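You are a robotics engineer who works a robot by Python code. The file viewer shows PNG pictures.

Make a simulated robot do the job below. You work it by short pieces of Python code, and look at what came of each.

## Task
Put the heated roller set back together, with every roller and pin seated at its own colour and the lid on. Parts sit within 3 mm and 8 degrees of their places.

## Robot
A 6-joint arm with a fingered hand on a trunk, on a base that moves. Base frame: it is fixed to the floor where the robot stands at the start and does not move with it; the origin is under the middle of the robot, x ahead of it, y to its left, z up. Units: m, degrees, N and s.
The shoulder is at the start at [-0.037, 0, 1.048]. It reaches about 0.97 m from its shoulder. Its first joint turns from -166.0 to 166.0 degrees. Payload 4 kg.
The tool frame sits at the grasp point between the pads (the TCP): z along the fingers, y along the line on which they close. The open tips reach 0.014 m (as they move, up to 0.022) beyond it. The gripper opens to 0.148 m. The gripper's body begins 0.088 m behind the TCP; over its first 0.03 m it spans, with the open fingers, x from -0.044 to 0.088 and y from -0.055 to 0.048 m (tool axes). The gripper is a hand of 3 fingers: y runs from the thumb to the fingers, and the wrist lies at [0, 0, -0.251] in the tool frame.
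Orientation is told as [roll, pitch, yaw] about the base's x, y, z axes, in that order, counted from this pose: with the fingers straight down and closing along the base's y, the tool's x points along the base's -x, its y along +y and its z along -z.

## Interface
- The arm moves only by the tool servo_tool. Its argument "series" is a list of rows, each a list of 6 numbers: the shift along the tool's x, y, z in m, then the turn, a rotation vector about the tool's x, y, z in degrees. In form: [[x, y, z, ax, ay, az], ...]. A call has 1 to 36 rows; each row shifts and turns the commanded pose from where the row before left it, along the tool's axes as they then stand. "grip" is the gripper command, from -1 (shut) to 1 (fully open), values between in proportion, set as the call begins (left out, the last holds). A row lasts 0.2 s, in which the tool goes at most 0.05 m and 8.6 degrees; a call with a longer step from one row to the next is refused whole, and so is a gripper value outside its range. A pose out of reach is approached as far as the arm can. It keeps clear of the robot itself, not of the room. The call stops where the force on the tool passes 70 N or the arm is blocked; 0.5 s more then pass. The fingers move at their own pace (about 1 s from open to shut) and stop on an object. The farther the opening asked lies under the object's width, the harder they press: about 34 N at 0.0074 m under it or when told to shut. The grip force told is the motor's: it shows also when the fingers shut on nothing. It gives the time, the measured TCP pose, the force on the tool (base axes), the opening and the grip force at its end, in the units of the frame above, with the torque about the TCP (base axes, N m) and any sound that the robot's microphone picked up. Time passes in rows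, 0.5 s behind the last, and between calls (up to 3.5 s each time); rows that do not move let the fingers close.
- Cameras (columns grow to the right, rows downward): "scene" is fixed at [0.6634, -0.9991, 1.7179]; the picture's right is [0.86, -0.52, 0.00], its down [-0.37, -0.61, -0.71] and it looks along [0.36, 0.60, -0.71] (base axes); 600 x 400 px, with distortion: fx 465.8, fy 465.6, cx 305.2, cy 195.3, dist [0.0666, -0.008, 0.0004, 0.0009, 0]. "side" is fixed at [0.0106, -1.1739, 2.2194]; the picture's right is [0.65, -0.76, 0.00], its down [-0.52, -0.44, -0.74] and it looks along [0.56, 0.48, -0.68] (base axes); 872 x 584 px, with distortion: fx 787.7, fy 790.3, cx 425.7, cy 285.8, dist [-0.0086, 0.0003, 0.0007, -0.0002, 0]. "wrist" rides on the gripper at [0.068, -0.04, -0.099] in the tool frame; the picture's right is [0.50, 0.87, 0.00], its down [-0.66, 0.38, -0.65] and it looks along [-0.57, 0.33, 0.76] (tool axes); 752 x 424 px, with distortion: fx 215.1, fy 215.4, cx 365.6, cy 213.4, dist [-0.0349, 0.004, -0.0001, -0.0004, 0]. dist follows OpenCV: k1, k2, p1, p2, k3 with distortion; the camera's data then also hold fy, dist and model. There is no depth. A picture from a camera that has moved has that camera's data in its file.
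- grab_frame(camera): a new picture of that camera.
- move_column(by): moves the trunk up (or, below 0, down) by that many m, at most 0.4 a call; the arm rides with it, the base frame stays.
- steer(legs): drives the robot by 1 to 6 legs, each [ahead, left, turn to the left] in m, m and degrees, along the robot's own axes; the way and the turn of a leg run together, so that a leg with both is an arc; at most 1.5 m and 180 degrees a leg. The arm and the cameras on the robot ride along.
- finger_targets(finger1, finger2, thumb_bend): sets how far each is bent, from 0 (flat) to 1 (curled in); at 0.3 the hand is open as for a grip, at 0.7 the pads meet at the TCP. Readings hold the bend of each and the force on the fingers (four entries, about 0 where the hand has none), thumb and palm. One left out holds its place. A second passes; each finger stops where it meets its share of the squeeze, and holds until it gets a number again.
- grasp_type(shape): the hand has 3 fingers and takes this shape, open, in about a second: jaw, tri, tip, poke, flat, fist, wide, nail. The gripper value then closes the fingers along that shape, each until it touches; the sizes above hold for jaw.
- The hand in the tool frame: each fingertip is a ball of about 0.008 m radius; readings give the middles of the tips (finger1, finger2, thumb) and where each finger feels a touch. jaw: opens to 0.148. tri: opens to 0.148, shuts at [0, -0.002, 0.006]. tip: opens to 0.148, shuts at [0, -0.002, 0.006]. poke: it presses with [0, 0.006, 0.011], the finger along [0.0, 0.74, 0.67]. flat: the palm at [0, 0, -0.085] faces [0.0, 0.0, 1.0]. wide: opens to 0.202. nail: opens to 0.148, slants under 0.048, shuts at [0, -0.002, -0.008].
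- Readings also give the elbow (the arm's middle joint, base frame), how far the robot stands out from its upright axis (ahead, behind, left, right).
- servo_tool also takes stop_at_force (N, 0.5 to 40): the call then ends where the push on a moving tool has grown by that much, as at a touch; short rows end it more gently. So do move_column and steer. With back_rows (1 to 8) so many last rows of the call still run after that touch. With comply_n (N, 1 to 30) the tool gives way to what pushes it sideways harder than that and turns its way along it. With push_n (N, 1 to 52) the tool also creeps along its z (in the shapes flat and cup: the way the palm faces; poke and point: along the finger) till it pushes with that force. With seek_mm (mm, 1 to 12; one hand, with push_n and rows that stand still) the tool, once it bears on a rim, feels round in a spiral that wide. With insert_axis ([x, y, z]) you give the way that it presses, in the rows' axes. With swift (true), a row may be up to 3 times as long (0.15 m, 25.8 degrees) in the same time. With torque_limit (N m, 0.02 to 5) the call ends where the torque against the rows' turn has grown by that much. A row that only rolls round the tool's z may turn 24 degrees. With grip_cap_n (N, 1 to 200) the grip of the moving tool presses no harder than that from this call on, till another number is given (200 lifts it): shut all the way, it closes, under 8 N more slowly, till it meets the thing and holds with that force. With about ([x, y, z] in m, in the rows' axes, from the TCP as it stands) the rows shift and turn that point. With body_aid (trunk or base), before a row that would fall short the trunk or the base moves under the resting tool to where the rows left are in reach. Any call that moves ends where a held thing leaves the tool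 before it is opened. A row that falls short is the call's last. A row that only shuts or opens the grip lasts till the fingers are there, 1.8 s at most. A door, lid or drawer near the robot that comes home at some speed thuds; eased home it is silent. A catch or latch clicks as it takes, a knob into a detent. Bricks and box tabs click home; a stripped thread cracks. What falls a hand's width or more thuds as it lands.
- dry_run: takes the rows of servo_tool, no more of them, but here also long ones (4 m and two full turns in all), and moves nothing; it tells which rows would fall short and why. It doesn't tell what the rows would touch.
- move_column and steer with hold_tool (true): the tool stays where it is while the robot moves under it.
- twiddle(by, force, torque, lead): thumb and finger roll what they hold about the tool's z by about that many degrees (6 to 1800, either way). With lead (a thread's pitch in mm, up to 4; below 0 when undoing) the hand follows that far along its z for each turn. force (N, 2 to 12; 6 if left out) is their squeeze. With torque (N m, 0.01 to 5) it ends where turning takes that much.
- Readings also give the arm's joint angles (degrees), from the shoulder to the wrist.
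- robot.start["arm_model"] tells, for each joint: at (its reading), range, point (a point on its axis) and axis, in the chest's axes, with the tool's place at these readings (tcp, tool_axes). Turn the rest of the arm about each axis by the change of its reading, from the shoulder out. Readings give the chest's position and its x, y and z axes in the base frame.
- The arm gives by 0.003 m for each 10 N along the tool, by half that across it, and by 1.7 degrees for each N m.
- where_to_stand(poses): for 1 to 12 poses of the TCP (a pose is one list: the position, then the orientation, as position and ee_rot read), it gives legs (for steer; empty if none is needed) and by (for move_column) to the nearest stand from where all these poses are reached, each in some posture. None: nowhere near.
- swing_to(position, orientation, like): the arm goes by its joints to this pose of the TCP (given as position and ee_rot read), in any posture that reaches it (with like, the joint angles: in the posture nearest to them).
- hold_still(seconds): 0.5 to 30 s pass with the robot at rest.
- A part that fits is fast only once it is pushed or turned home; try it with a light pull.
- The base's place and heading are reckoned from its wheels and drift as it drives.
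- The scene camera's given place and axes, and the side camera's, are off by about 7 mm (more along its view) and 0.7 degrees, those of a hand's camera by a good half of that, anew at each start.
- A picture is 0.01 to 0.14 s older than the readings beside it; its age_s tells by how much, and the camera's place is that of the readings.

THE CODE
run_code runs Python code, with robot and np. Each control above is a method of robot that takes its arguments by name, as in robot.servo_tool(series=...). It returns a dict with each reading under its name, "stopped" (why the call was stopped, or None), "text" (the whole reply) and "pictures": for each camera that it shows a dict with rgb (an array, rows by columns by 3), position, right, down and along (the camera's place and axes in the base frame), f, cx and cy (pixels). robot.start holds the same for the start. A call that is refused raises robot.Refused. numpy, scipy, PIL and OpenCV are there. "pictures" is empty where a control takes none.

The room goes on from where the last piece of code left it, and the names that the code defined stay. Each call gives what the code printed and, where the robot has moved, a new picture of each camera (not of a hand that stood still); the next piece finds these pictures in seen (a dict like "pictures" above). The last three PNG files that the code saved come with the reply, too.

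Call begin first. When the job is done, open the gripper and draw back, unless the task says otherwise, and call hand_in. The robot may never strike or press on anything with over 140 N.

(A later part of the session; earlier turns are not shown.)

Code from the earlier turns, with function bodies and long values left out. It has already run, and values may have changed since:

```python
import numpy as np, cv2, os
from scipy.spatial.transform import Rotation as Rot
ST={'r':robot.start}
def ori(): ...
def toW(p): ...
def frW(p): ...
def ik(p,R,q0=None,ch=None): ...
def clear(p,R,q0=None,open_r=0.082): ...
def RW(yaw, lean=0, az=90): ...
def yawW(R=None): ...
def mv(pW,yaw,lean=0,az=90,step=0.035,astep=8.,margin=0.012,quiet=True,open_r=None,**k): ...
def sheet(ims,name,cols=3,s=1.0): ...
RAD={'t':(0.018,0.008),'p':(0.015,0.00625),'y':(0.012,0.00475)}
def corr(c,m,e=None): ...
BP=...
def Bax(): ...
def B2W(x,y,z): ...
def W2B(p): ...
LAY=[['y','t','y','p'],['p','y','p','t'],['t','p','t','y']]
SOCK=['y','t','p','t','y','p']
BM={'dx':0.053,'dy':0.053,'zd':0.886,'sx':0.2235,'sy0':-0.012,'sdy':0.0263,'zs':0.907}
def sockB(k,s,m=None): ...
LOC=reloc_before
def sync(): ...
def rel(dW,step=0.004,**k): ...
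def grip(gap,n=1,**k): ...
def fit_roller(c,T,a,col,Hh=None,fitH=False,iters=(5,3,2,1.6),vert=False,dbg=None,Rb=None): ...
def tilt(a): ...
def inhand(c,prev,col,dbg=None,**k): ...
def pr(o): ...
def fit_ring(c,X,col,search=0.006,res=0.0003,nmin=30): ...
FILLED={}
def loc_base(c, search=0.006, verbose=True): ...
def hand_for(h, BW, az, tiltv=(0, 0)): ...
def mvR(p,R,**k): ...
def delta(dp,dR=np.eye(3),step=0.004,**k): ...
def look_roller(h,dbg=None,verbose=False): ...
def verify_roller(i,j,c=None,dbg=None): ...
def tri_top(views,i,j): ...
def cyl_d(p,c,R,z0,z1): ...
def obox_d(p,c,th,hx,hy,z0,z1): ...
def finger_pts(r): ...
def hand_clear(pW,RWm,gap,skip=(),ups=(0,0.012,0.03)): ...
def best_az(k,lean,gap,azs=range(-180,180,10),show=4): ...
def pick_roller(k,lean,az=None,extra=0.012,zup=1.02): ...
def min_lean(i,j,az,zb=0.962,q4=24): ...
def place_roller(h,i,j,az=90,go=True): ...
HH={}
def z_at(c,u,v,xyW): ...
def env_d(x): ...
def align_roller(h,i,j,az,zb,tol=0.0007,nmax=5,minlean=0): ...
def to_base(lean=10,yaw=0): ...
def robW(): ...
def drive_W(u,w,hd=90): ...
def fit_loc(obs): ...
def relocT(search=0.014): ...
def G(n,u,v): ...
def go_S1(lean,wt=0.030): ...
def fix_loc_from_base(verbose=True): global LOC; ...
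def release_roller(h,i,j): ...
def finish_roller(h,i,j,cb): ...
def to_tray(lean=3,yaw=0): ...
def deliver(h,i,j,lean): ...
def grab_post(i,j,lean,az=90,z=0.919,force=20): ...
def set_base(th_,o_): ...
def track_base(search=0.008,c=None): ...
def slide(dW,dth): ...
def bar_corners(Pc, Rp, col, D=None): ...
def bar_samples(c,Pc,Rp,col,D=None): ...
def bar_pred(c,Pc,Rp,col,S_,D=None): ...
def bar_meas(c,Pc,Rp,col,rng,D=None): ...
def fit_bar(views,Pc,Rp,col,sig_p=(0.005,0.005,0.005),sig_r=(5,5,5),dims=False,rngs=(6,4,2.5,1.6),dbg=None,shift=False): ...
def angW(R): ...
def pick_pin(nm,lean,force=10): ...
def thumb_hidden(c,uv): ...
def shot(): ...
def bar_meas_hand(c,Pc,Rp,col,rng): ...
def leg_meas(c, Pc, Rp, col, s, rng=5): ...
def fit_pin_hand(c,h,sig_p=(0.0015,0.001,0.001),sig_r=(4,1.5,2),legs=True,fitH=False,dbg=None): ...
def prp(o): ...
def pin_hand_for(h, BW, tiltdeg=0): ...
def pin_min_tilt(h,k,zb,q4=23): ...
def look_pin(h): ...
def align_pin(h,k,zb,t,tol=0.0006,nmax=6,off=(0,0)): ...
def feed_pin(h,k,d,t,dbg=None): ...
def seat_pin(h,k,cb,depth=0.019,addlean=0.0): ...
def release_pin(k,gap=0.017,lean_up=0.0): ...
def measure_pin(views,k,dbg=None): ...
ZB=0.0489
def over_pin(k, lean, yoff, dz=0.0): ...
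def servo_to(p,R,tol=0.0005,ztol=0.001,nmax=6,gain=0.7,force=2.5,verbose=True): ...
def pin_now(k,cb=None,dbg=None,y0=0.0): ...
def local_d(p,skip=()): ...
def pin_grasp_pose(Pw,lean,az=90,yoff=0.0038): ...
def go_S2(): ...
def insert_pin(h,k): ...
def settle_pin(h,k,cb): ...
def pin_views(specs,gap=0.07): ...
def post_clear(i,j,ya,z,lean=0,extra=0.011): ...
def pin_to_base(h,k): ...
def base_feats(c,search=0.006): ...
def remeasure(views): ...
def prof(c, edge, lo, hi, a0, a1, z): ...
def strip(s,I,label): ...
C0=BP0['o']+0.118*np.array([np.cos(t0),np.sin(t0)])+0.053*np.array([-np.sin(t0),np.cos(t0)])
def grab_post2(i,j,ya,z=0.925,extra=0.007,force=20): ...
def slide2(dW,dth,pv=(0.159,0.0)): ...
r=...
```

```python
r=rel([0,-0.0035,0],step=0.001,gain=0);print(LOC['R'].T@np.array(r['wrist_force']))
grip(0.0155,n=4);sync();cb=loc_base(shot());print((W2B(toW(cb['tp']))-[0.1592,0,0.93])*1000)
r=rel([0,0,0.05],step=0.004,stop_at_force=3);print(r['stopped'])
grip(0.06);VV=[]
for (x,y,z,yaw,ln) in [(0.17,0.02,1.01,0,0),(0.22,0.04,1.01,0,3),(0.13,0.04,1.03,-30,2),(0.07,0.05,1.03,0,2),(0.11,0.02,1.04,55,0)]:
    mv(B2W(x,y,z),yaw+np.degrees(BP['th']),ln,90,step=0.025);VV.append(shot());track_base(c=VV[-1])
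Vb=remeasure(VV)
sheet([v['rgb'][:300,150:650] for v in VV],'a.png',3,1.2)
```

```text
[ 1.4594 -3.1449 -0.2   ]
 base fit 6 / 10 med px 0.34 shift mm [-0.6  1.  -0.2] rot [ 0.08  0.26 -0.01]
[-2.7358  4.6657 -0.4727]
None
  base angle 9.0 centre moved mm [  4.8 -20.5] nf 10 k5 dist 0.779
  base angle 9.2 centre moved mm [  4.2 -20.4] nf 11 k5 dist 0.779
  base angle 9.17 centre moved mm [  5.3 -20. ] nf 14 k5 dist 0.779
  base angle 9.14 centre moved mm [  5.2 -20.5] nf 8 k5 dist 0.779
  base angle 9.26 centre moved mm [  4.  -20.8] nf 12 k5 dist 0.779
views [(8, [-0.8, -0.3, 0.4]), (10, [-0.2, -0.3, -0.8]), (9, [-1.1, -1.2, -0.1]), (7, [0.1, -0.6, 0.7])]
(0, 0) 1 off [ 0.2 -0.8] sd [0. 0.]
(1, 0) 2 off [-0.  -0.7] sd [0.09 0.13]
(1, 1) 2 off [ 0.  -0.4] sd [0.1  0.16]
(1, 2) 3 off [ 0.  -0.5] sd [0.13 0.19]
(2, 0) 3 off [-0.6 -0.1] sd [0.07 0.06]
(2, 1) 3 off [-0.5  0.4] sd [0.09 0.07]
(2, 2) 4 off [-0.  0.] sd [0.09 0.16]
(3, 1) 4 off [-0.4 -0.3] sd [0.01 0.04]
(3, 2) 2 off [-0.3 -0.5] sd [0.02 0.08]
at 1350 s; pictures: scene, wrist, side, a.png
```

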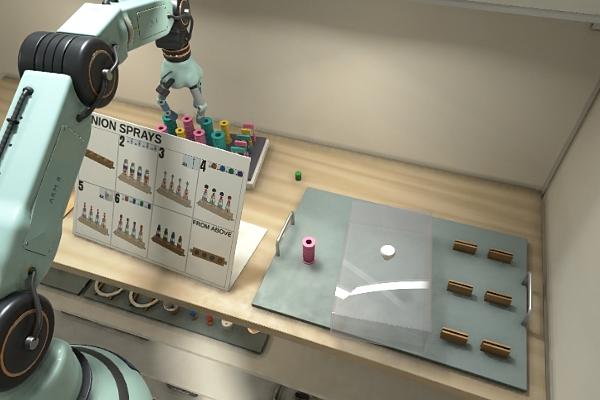

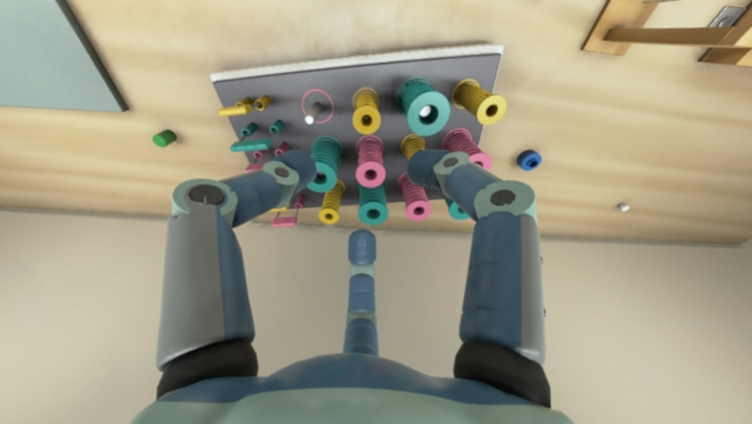

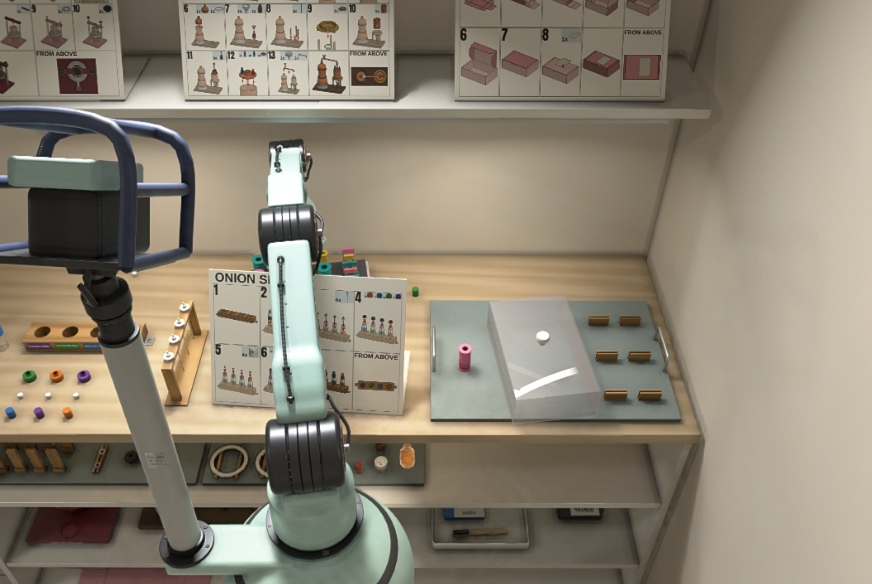

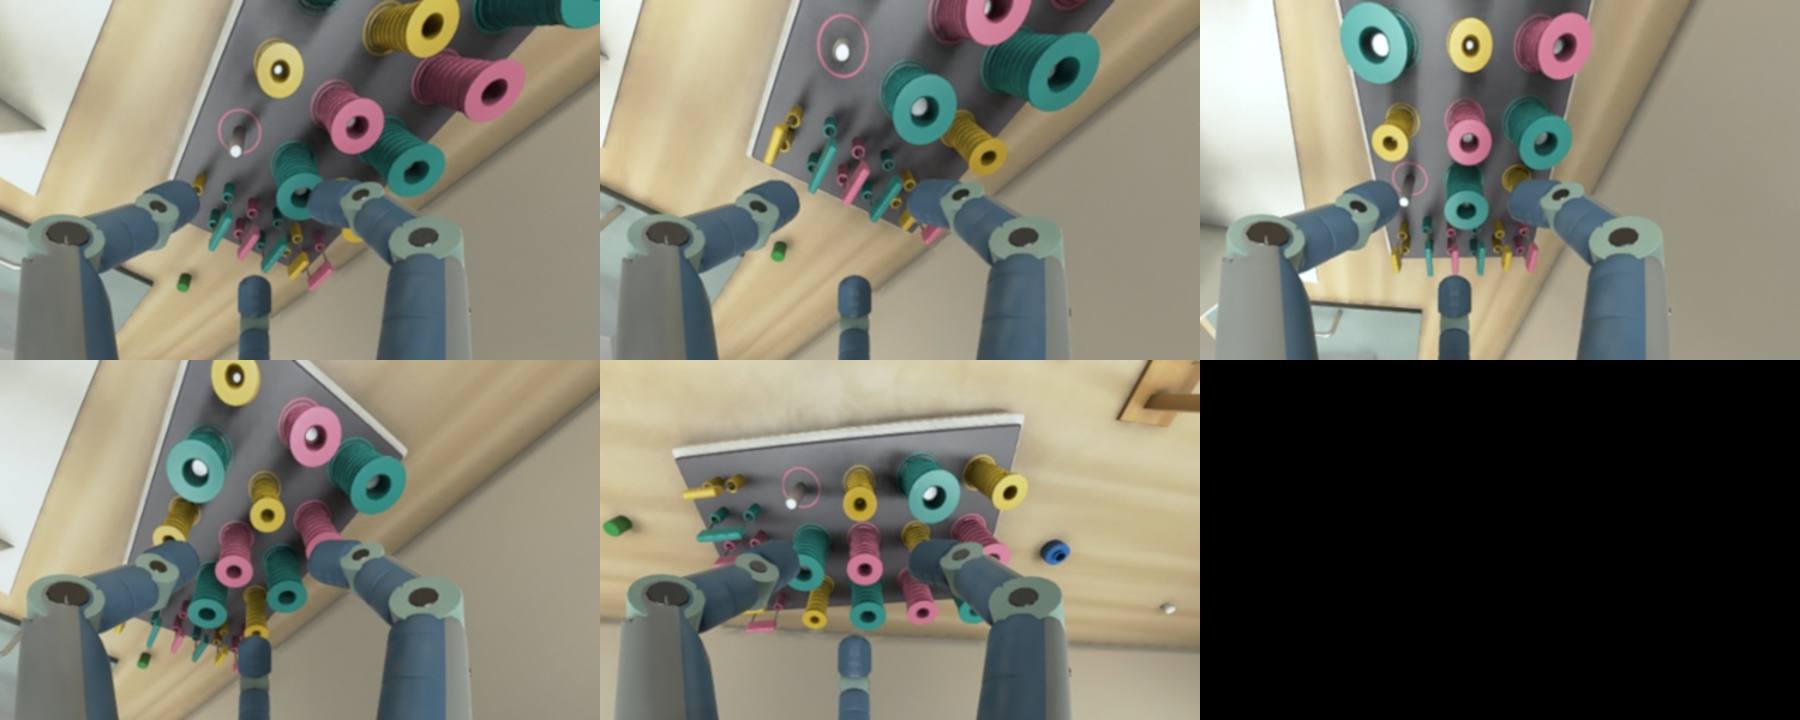

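```python
grip(0.04);mv((0.70,0.70,1.03),10,2,90);to_tray();mv((1.0,0.56,1.03),0,1,90)
h=pick_roller('p2',1,extra=0.010);HH['h']=h
to_base(lean=2);mv((0.68,0.68,1.02),4,1,94);fix_loc_from_base();cb,h=look_roller(h);pr(h);HH['h']=h
place_roller(h,3,0,az=94);
```

```text
az options [(12.0, 90, np.float64(24.0), 'lid', 98, -35), (11.92, 100, np.float64(26.8), 'handle0.9', 98, -45), (11.92, 80, np.float64(21.7), 'lid', 98, -24), (11.84, 110, np.float64(25.4), 'handle0.9', 98, -55)]
 roller seen off [-0.7  1.3  0. ]
 pregrasp err [ 0.3  1.  -0.6] [-0.1  0.8 -0.1] [60, 49, 34, 16, 16]
 gap 0.0221 [9.8, 9.3, 0.0, 0.0, 9.7, 0.0]
top_t [ 0.3  1.7 -5. ] bot_t [ 0.3 -0.2 54.9] lean 1.8 tilt [0.1 0.9] n [60, 54, 33, 5, 5] rms 0.23
 base fit 8 / 8 med px 0.06 shift mm [ 0.1 -1.  -0.1] rot [-0.    0.01  0.32]
 robot [ 0.7122  0.0257 91.1454]
top_t [ 0.5  1.2 -5.8] bot_t [ 1.1  0.3 54.2] lean 1.1 tilt [0.6 0. ] n [60, 45, 35, 2, 6] rms 0.23
 min lean 0
  it0 err [-0.3  1.7 25.2] tilt [ 0.  -0.3] lean 0.9 nf 6 [60, 47, 35, 5, 7] q4 61.4
  it1 err [0.4 0.3 0.6] tilt [ 0.2 -0.2] lean 1.1 nf 7 [60, 47, 34, 5, 7] q4 63.2
 sank 16.9 None [-0.1, 0.8, 0.2] bottom [ -1.3  -0.4 -11.9] tilt [ 2.7 -0.7]
 release at 4 mm, clearance 2.8 ('pin', 1)
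 lowered None [-1.2, 1.2, 0.8]
 bottom above deck 5.4
 after release: top off (if seated) [-0.2  0.5] R 15.01 117
at 1388 s; pictures: scene, wrist, side, h.png, p.png
```

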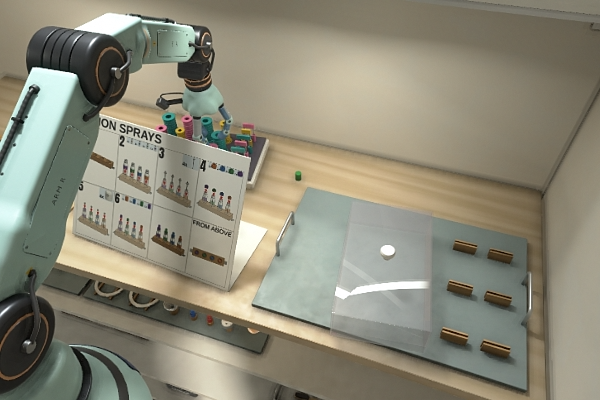

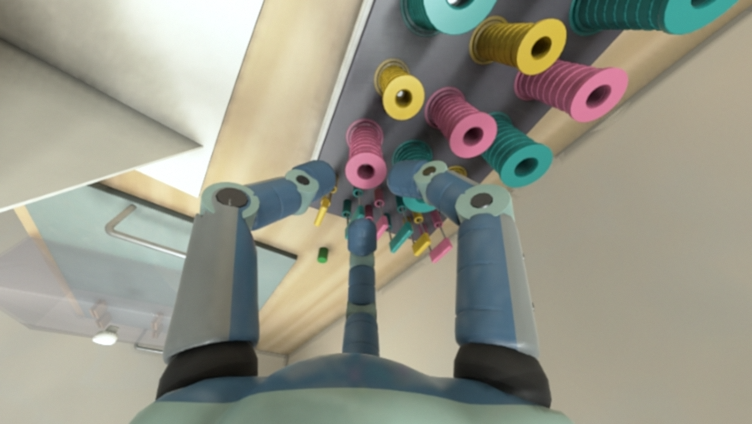

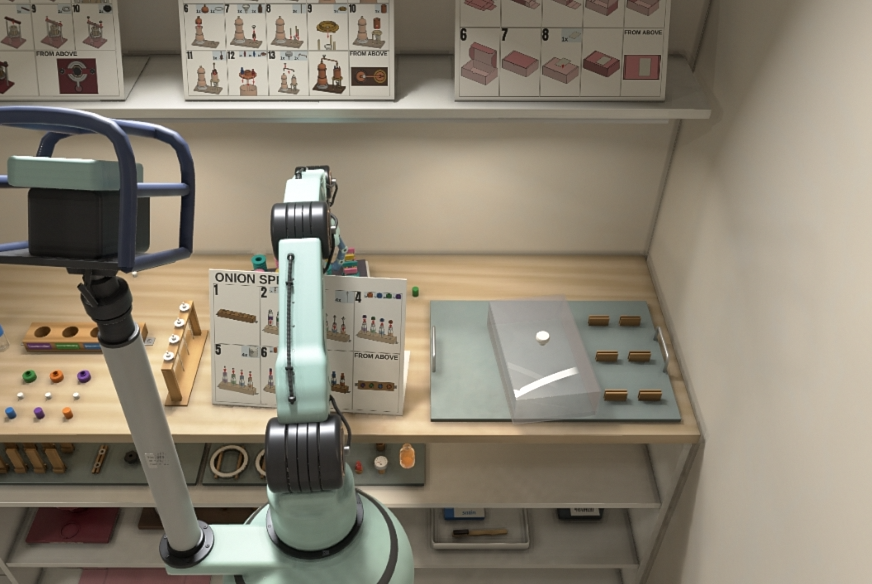

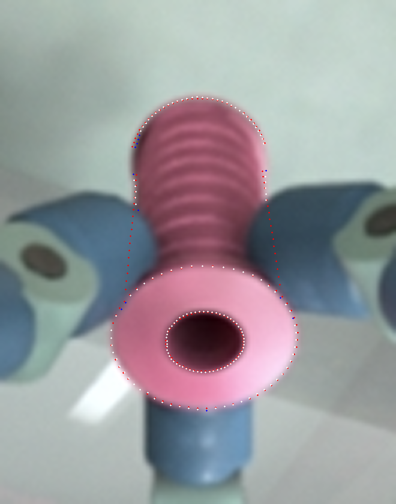

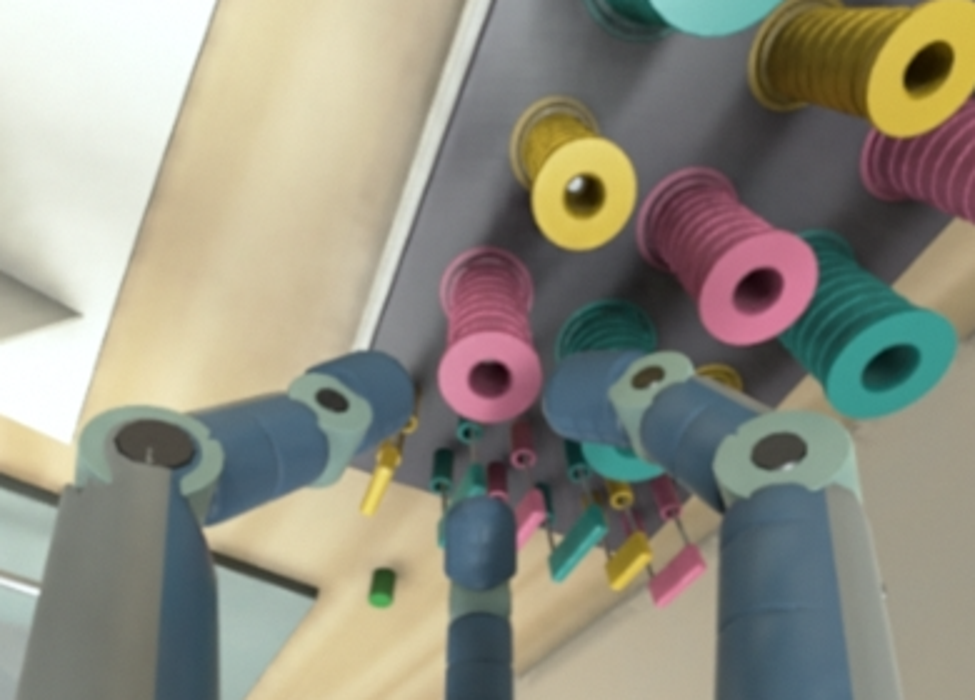

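```python
rel([0,0,0.03],step=0.015);grip(0.08);VV=[]
for (x,y,z,yaw,ln) in [(0.235,0.03,1.0,0,2),(0.245,0.075,1.0,-10,9),(0.235,0.02,1.01,50,1),(0.17,0.04,1.03,-30,2),(0.10,0.045,1.04,-30,2),(0.03,0.05,1.03,-25,3),(0.045,0.03,1.04,25,1),(0.11,0.03,1.05,60,1)]:
    try: mv(B2W(x,y,z),yaw+np.degrees(BP['th']),ln,90,step=0.025);VV.append(shot())
    except RuntimeError as e: print(x,y,e)
Vb=remeasure(VV);Vb=[loc_base(v) for v in VV]
for ij in sorted(FILLED): tri_top(Vb,*ij)
for k in range(6): measure_pin(Vb[:4],k)
sheet([v['rgb'][:300,150:650] for v in VV],'a.png',3,1.2)
```

```text
base not found 0
views [(8, [-1.5, -0.1, -0.3]), (11, [0.6, -0.1, 0.7]), (9, [-0.4, 0.4, -0.2]), (6, [-1.2, 0.2, 0.1])]
(0, 0) 1 off [-0.6 -0.8] sd [0. 0.]
(0, 2) 1 off [-0.6 -0.4] sd [0. 0.]
(1, 0) 1 off [-0.6 -0.8] sd [0. 0.]
(1, 1) 1 off [-0.4 -0.5] sd [0. 0.]
(1, 2) 1 off [-0.4 -0.3] sd [0. 0.]
(2, 0) 2 off [-0.7 -0. ] sd [0.13 0.26]
(2, 1) 2 off [-0.6  0.7] sd [0.25 0.13]
(2, 2) 3 off [0.  0.1] sd [0.16 0.25]
(3, 0) 2 off [-0.2  0.5] sd [0.02 0.14]
(3, 1) 3 off [-0.5 -0.3] sd [0.09 0.13]
(3, 2) 4 off [-0.4 -0.3] sd [0.13 0.19]
 base fit 11 / 11 med px 0.14 shift mm [-1.4 -0.1 -0.2] rot [ 0.01  0.04 -0.22]
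 base fit 12 / 12 med px 0.13 shift mm [ 0.6 -0.1  0.8] rot [-0.02  0.04 -0.21]
 base fit 9 / 13 med px 0.24 shift mm [-0.2  1.   0.3] rot [0.14 0.15 0.02]
 base fit 15 / 15 med px 0.14 shift mm [-0.6  0.3 -0.1] rot [-0.03 -0.03 -0.13]
 base fit 12 / 12 med px 0.22 shift mm [-2.5  1.1  1.1] rot [-0.03 -0.01 -0.14]
 base fit 10 / 11 med px 0.2 shift mm [-1.8  0.4  0. ] rot [ 0.   -0.01 -0.01]
 base fit 12 / 13 med px 0.11 shift mm [-1.5  0.2  1. ] rot [-0.02 -0.06  0.03]
 base fit 17 / 17 med px 0.07 shift mm [-1.1  0.3  0. ] rot [ 0.01  0.04 -0.15]
(0, 0) y top off mm [-0.5 -0.7  1.7] res [0.0, 0.0, 0.0, 0.0] [(np.float64(12.34), np.float64(4.87)), (np.float64(12.25), np.float64(4.84)), (np.float64(12.14), np.float64(4.74)), (np.float64(12.1), np.float64(4.74))]
(0, 1) p top off mm [-0.6 -0.5  1.7] res [0.0, 0.0001, 0.0] [(np.float64(15.37), np.float64(6.31)), (np.float64(15.17), np.float64(6.46)), (np.float64(15.34), np.float64(6.24))]
(0, 2) t top off mm [-0.6 -0.4  1.6] res [0.0, 0.0, 0.0] [(np.float64(18.08), np.float64(7.82)), (np.float64(18.19), np.float64(8.11)), (np.float64(18.06), np.float64(7.72))]
(1, 0) t top off mm [-0.4 -0.7  1.7] res [0.0, 0.0001, 0.0001, 0.0001, 0.0001] [(np.float64(18.22), np.float64(8.18)), (np.float64(18.18), np.float64(8.05)), (np.float64(18.09), np.float64(7.92)), (np.float64(18.08), np.float64(8.02)), (np.float64(18.11), np.float64(8.02))]
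(1, 1) y top off mm [-0.3 -0.5  1.6] res [0.0001, 0.0001, 0.0, 0.0001, 0.0001] [(np.float64(12.49), np.float64(4.75)), (np.float64(12.16), np.float64(4.8)), (np.float64(12.29), np.float64(4.69)), (np.float64(12.38), np.float64(4.56)), (np.float64(12.31), np.float64(4.46))]
(1, 2) p top off mm [-0.4 -0.3  1.6] res [0.0, 0.0, 0.0, 0.0] [(np.float64(15.23), np.float64(6.47)), (np.float64(15.4), np.float64(6.32)), (np.float64(15.26), np.float64(6.16)), (np.float64(15.24), np.float64(6.08))]
(2, 0) y top off mm [-0.8 -0.2  1.6] res [0.0001, 0.0002, 0.0001, 0.0001, 0.0001, 0.0001] [(np.float64(12.24), np.float64(4.89)), (np.float64(12.09), np.float64(4.84)), (np.float64(12.26), np.float64(4.72)), (np.float64(12.35), np.float64(4.66)), (np.float64(12.36), np.float64(5.16)), (np.float64(12.2), np.float64(4.64))]
(2, 1) p top off mm [-0.7  0.4  1.7] res [0.0002, 0.0003, 0.0, 0.0001, 0.0, 0.0001] [(np.float64(15.22), np.float64(6.27)), (np.float64(15.1), np.float64(6.3)), (np.float64(15.26), np.float64(6.32)), (np.float64(15.39), np.float64(6.23)), (np.float64(15.47), np.float64(6.22)), (np.float64(15.37), np.float64(6.16))]
(2, 2) t top off mm [-0.1  0.3  1.4] res [0.0, 0.0001, 0.0001, 0.0001, 0.0001, 0.0001] [(np.float64(18.12), np.float64(8.13)), (np.float64(18.11), np.float64(8.05)), (np.float64(18.23), np.float64(8.01)), (np.float64(18.31), np.float64(7.82)), (np.float64(18.09), np.float64(7.75)), (np.float64(17.92), np.float64(7.74))]
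(3, 0) p top off mm [-0.2  0.4  1.7] res [0.0001, 0.0001, 0.0002, 0.0001, 0.0001] [(np.float64(15.2), np.float64(6.45)), (np.float64(15.13), np.float64(6.42)), (np.float64(15.31), np.float64(6.31)), (np.float64(15.44), np.float64(6.19)), (np.float64(15.16), np.float64(6.36))]
(3, 1) t top off mm [-0.5 -0.3  1.7] res [0.0001, 0.0, 0.0001, 0.0003, 0.0, 0.0] [(np.float64(18.19), np.float64(8.1)), (np.float64(18.12), np.float64(7.99)), (np.float64(18.27), np.float64(7.86)), (np.float64(18.59), np.float64(8.18)), (np.float64(18.49), np.float64(7.78)), (np.float64(18.29), np.float64(7.99))]
(3, 2) y top off mm [-0.4 -0.3  1.6] res [0.0001, 0.0, 0.0002, 0.0001, 0.0, 0.0001, 0.0001, 0.0001] [(np.float64(12.13), np.float64(4.84)), (np.float64(12.15), np.float64(4.89)), (np.float64(12.08), np.float64(4.5)), (np.float64(12.21), np.float64(4.7)), (np.float64(12.34), np.float64(4.58)), (np.float64(12.47), np.float64(4.3)), (np.float64(12.32), np.float64(4.33)), (np.float64(12.13), np.float64(4.45))]
 pin 0 y bar centre rel. socket foot mm [-0.1 -3.3 48.9] rot [ 2.5  0.5 -0.5] [58, 106, 45, 36] 221
 pin 1 t bar centre rel. socket foot mm [ 0.   3.3 49. ] rot [-4.9  0.3 -0.1] [86, 114, 100, 68] 325
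 pin 2 p bar centre rel. socket foot mm [-0.   3.5 48.9] rot [-4.5 -0.2  0.2] [89, 77, 81, 47] 290
 pin 3 t bar centre rel. socket foot mm [-0.2  3.5 48.8] rot [-2.7  1.   0.4] [94, 106, 87, 56] 306
 pin 4 y bar centre rel. socket foot mm [-0.1  3.7 48.6] rot [-2.   0.4  0.2] [29, 79, 60, 44] 203
 pin 5 p bar centre rel. socket foot mm [-0.1  3.6 48.9] rot [-5.  -0.4 -0.2] [46, 95, 67, 44] 239
at 1406 s; pictures: scene, wrist, side, a.png
```

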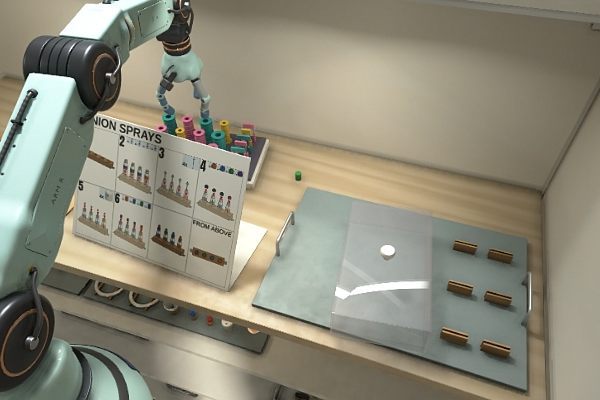

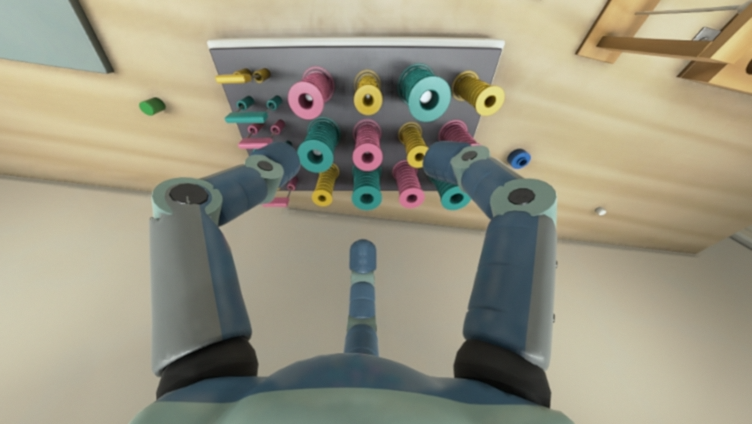

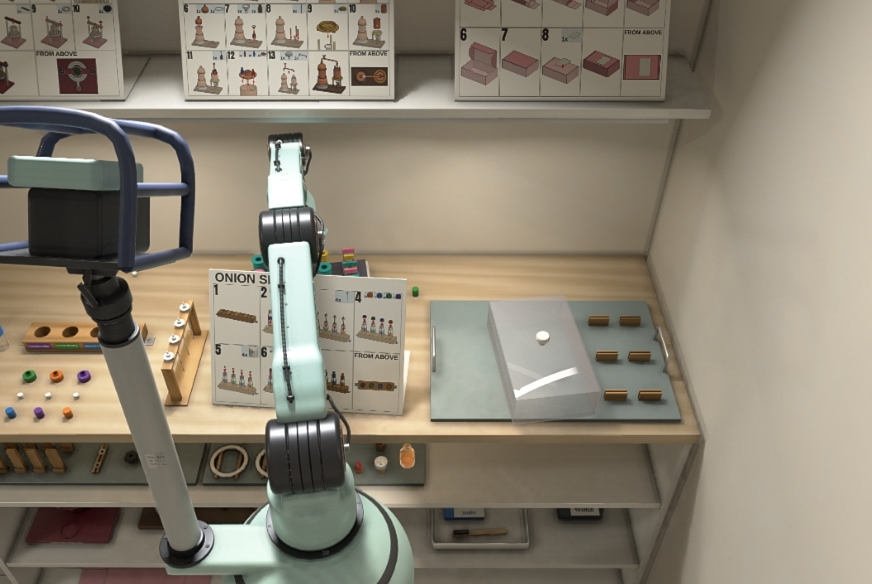

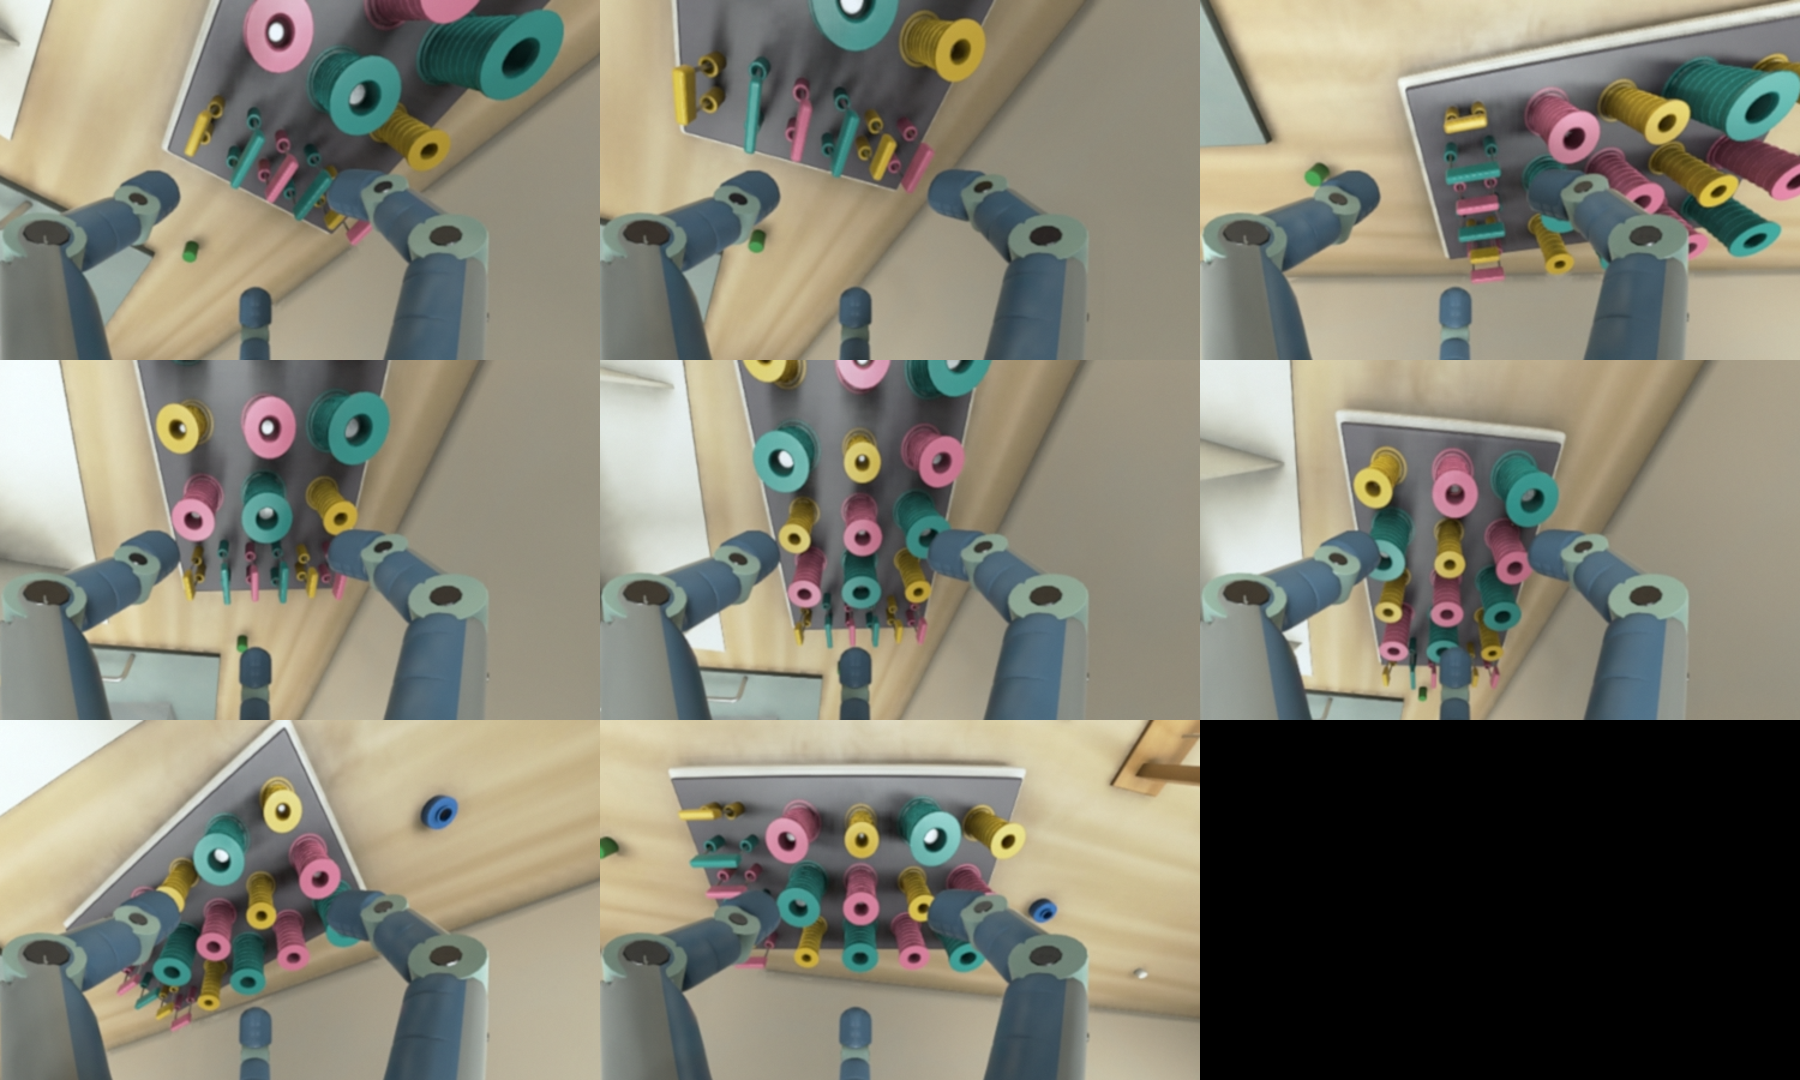

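```python
def pin_y(k,cb,dbg=None,dys=(-0.0035,-0.002,-0.0007,0.0007,0.002,0.0035),quiet=False):
    Rp=LOC['R']@Rot.from_euler('z',BP['th']).as_matrix();P0=frW(B2W(*sockB(k,0)[:2],BM['zd']+ZB));res=[]
    for dy in dys:
        hh={'Pt':cb['tR'].T@(P0+Rp[:,1]*dy-cb['tp']),'Rt':cb['tR'].T@Rp@Rot.from_euler('x',-dy/0.04).as_matrix(),'col':SOCK[k]}
        try: res.append((fit_pin_hand(cb,hh,legs=False,sig_p=(0.0005,0.003,0.0002),sig_r=(1,0.3,1.5)),hh))
        except Exception: pass
    o,hh=max(res,key=lambda t:t[0]['inl'])
    if dbg is not None: fit_pin_hand(cb,hh,legs=False,sig_p=(0.0005,0.003,0.0002),sig_r=(1,0.3,1.5),dbg=dbg)
    b=W2B(toW(o['P']))-[*sockB(k,0)[:2],BM['zd']]
    if not quiet: print('  pin',k,'bar',(b*1000).round(1),'inl',o['inl'],'yaw',round(Rot.from_matrix(Rp.T@o['R']).as_rotvec(degrees=True)[2],1))
    return b,o['inl']
PSI=143
def tipT(): return np.array(ST['r']['fingertips'][1],float)
def tip_pose(yB,z,lean,xB=0.222):
    R=RW(PSI+np.degrees(BP['th']),lean,90);return frW(B2W(xB,yB,z))-R@tipT(),R
def tip_lean(yB,z=0.975):
    for ln in range(0,30):
        p,R=tip_pose(yB,z,ln);q,e=ik(p,R,[0,55,0,50,0,65,-150])
        if e<1e-4 and q[3]>=26: return ln,q,clear(*tip_pose(yB,0.944,ln),q,0.04)[0]
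def tipB(cb): return W2B(toW(cb['tp']+cb['tR']@tipT()))
grip(0.06,n=3);print(ST['r']['fingertips'])
for k in range(6): print(k,tip_lean(sockB(k,0)[1]+(0.016 if k else -0.018)))
```

```text
[[0.0321, 0.0188, 0.0062], [-0.0315, 0.0183, 0.006], [0.0001, -0.0378, 0.006]]
0 (0, array([   5.1577,   48.0819,    0.    ,   68.0161,    0.3924,   60.1186, -156.4576]), (0.044, 'finger', 'sign'))
1 (0, array([   4.0137,   60.4804,    0.    ,   42.9878,    0.2769,   72.742 , -155.2025]), (0.083, 'fore', 'sign'))
2 (2, array([   3.6071,   66.3966,    0.    ,   30.9021,    0.3318,   76.9115, -154.7798]), (0.066, 'fore', 'sign'))
3 (7, array([   3.2577,   68.0641,    0.    ,   27.738 ,    0.4905,   73.4098, -154.4639]), (0.06, 'fore', 'sign'))
4 (13, array([   2.921 ,   67.697 ,    0.    ,   29.2353,    0.6408,   66.2803, -154.1987]), (0.045, 'finger', 'back'))
5 (19, array([   2.5817,   67.8386,    0.    ,   30.1402,    0.7313,   59.2328, -153.9317]), (0.025, 'finger', 'back'))
at 1407 s; pictures: scene, wrist, side
```

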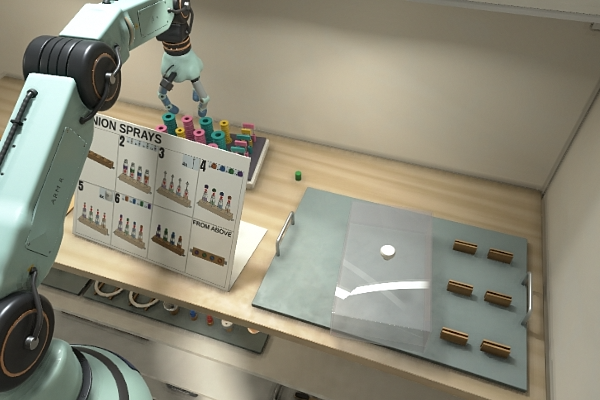

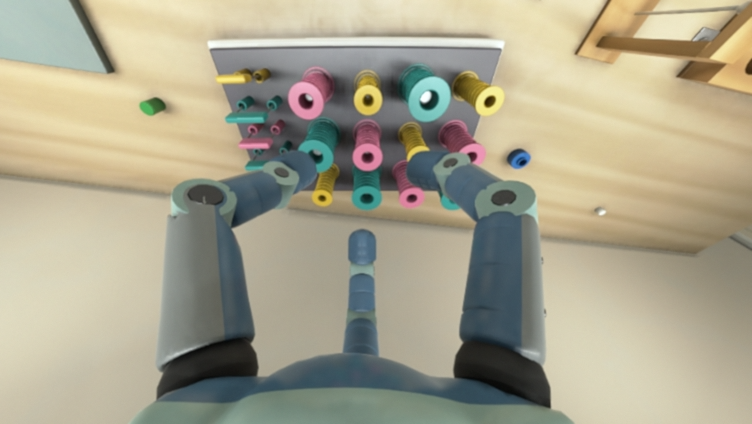

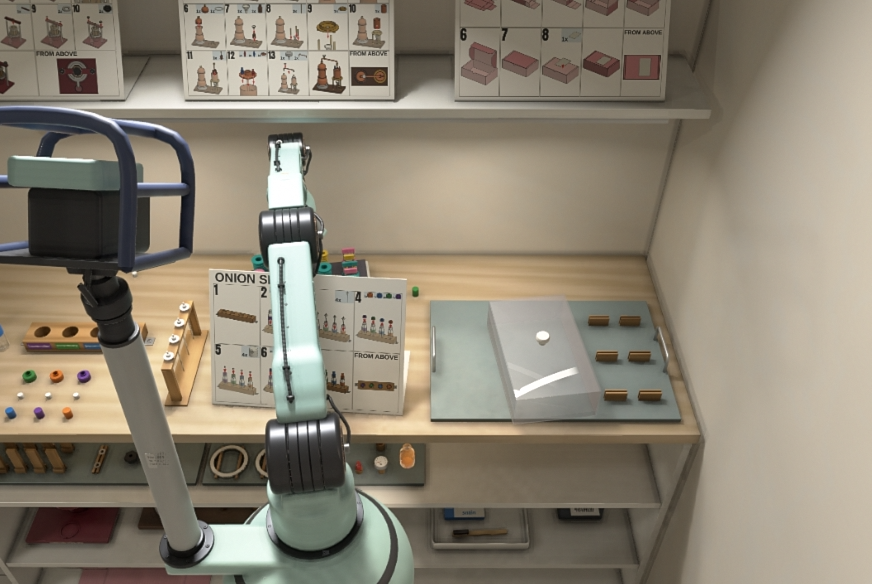

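```python
y0=sockB(0,0)[1]
mv(B2W(0.24,0.0,1.03),100,0,90);mvR(*tip_pose(y0-0.0175,0.985,0));cb=look_pin(None);print(tipB(cb)*1000)
mvR(*tip_pose(y0-0.0175,0.96,0),step=0.01);cb=loc_base(shot());print(tipB(cb)*1000)
D_=[]
for k in range(3): pin_y(k,cb,D_)
sheet(D_,'a.png',3,0.8)
```

```text
[221.7973 -29.9326 985.216 ]
 base fit 7 / 7 med px 0.13 shift mm [-0.6  0.3 -0.1] rot [ 0.01  0.01 -0.19]
[220.5234 -28.2103 960.6801]
  pin 0 bar [-0.2 -3.1 49. ] inl 51 yaw -0.5
  pin 1 bar [-0.1  3.4 48.9] inl 28 yaw 0.5
  pin 2 bar [-0.3  3.3 49. ] inl 57 yaw 0.2
at 1412 s; pictures: scene, wrist, side, a.png
```

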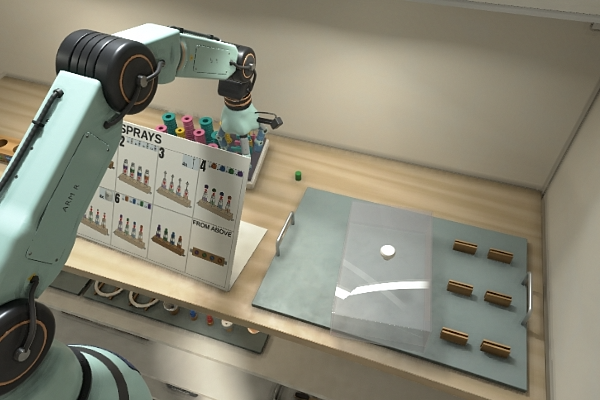

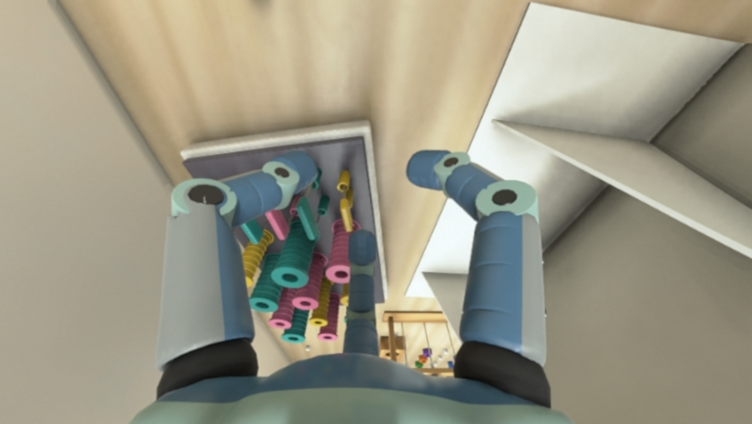

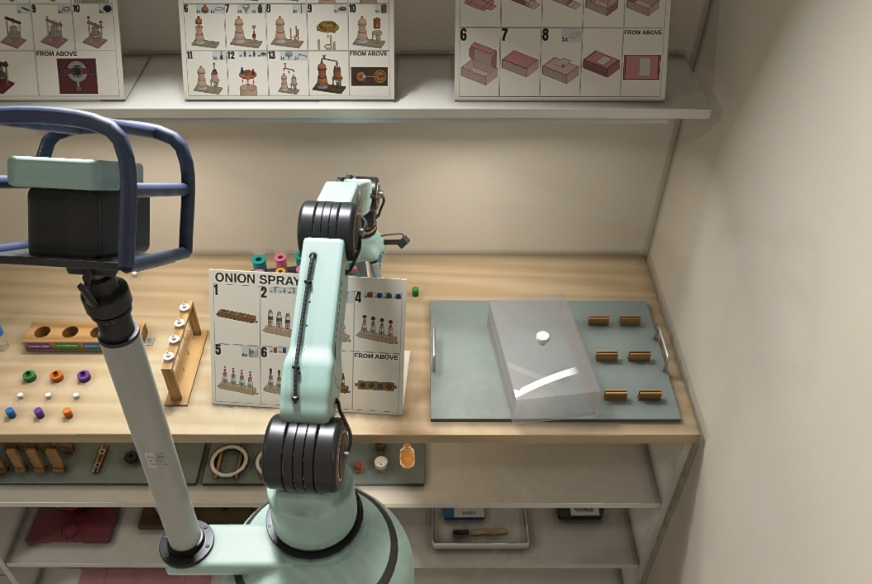

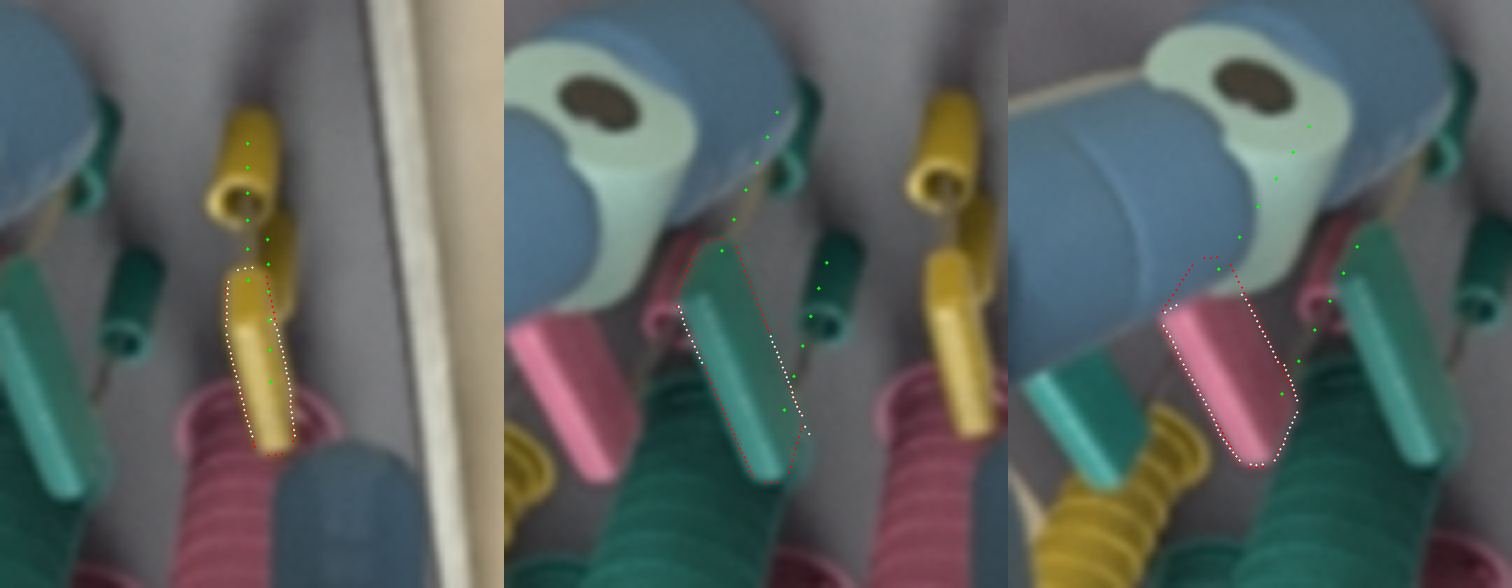

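```python
LAST={'e':None}
def lk():
    c=shot();cb=loc_base(c,search=0.004,verbose=False)
    if cb is not None and cb['nfeat']>=5:
        LAST['e']=(Rot.from_rotvec(np.radians(cb['drot'])).as_matrix(),cb['position']-c['position']);return cb
    dR,dp=LAST['e'];cb=corr(c,np.zeros(6),np.r_[Rot.from_matrix(dR).as_rotvec(),dp]);cb['tR']=dR@c['tR'];cb['tp']=cb['position']+dR@(c['tp']-c['position']);cb['nfeat']=0;return cb
def moveB(d,**k):
    ex,ey=Bax();return rel(d[0]*ex+d[1]*ey+np.array([0,0,d[2]]),**k)
def nudge(k,sg,goal=0.0011,ztip=0.944,start=None):
    # sg: direction of the push along the base's y
    yk=sockB(k,0)[1];cb=lk();b,_=pin_y(k,cb);ys=yk+b[1]-sg*(start or 0.0118)
    t=tipB(cb);moveB([0.222-t[0],ys-t[1],0.954-t[2]],step=0.003,stop_at_force=2.5)
    t=tipB(lk());r=moveB([(0.222-t[0])*.7,(ys-t[1])*.7,ztip-t[2]],step=0.002,stop_at_force=2.5)
    if r['stopped']: moveB([0,0,0.012]);raise RuntimeError('touched going down')
    D_=[]
    for it in range(14):
        cb=lk();b,n=pin_y(k,cb,D_,quiet=True);t=tipB(cb);print(f'   tip y {1000*(t[1]-yk):.1f} z {1000*t[2]:.1f}  bar {1000*b[1]:.1f} inl {n} nf {cb["nfeat"]} F',ST['r']['wrist_force'])
        need=goal-sg*b[1]
        if need<=0 or sg*(t[1]-yk)>-0.0075: break
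        r=moveB([0,sg*float(np.clip(need*0.55,0.0005,0.002)),0.5*(ztip-t[2])],step=0.0005,stop_at_force=2.5,gain=0)
        if r['stopped']: print('force stop');break
    moveB([0,-sg*0.002,0.002],step=0.0007,gain=0);moveB([0,0,0.016],step=0.003,gain=0)
    cb=lk();b,n=pin_y(k,cb,D_);sheet(D_[-3:],'a.png',3,0.8);return b
b=nudge(0,+1,start=0.013)
```

```text
  pin 0 bar [-0.2 -3.1 49. ] inl 51 yaw -0.4
   tip y -16.1 z 943.6  bar -2.8 inl 37 nf 7 F [-0.5, -0.5, 0.0]
   tip y -14.2 z 944.2  bar -2.8 inl 36 nf 7 F [0.7, 0.5, -0.1]
   tip y -12.9 z 944.1  bar -1.6 inl 32 nf 7 F [0.1, -0.2, -0.7]
   tip y -10.5 z 944.2  bar 0.3 inl 34 nf 6 F [-0.8, -0.6, 0.4]
   tip y -10.5 z 944.3  bar 0.4 inl 35 nf 7 F [-0.3, 0.5, -0.7]
   tip y -9.6 z 943.0  bar 1.2 inl 35 nf 9 F [-0.4, -0.1, -0.9]
  pin 0 bar [-0.3  1.3 49. ] inl 53 yaw -0.6
at 1422 s; pictures: scene, wrist, side, a.png
```

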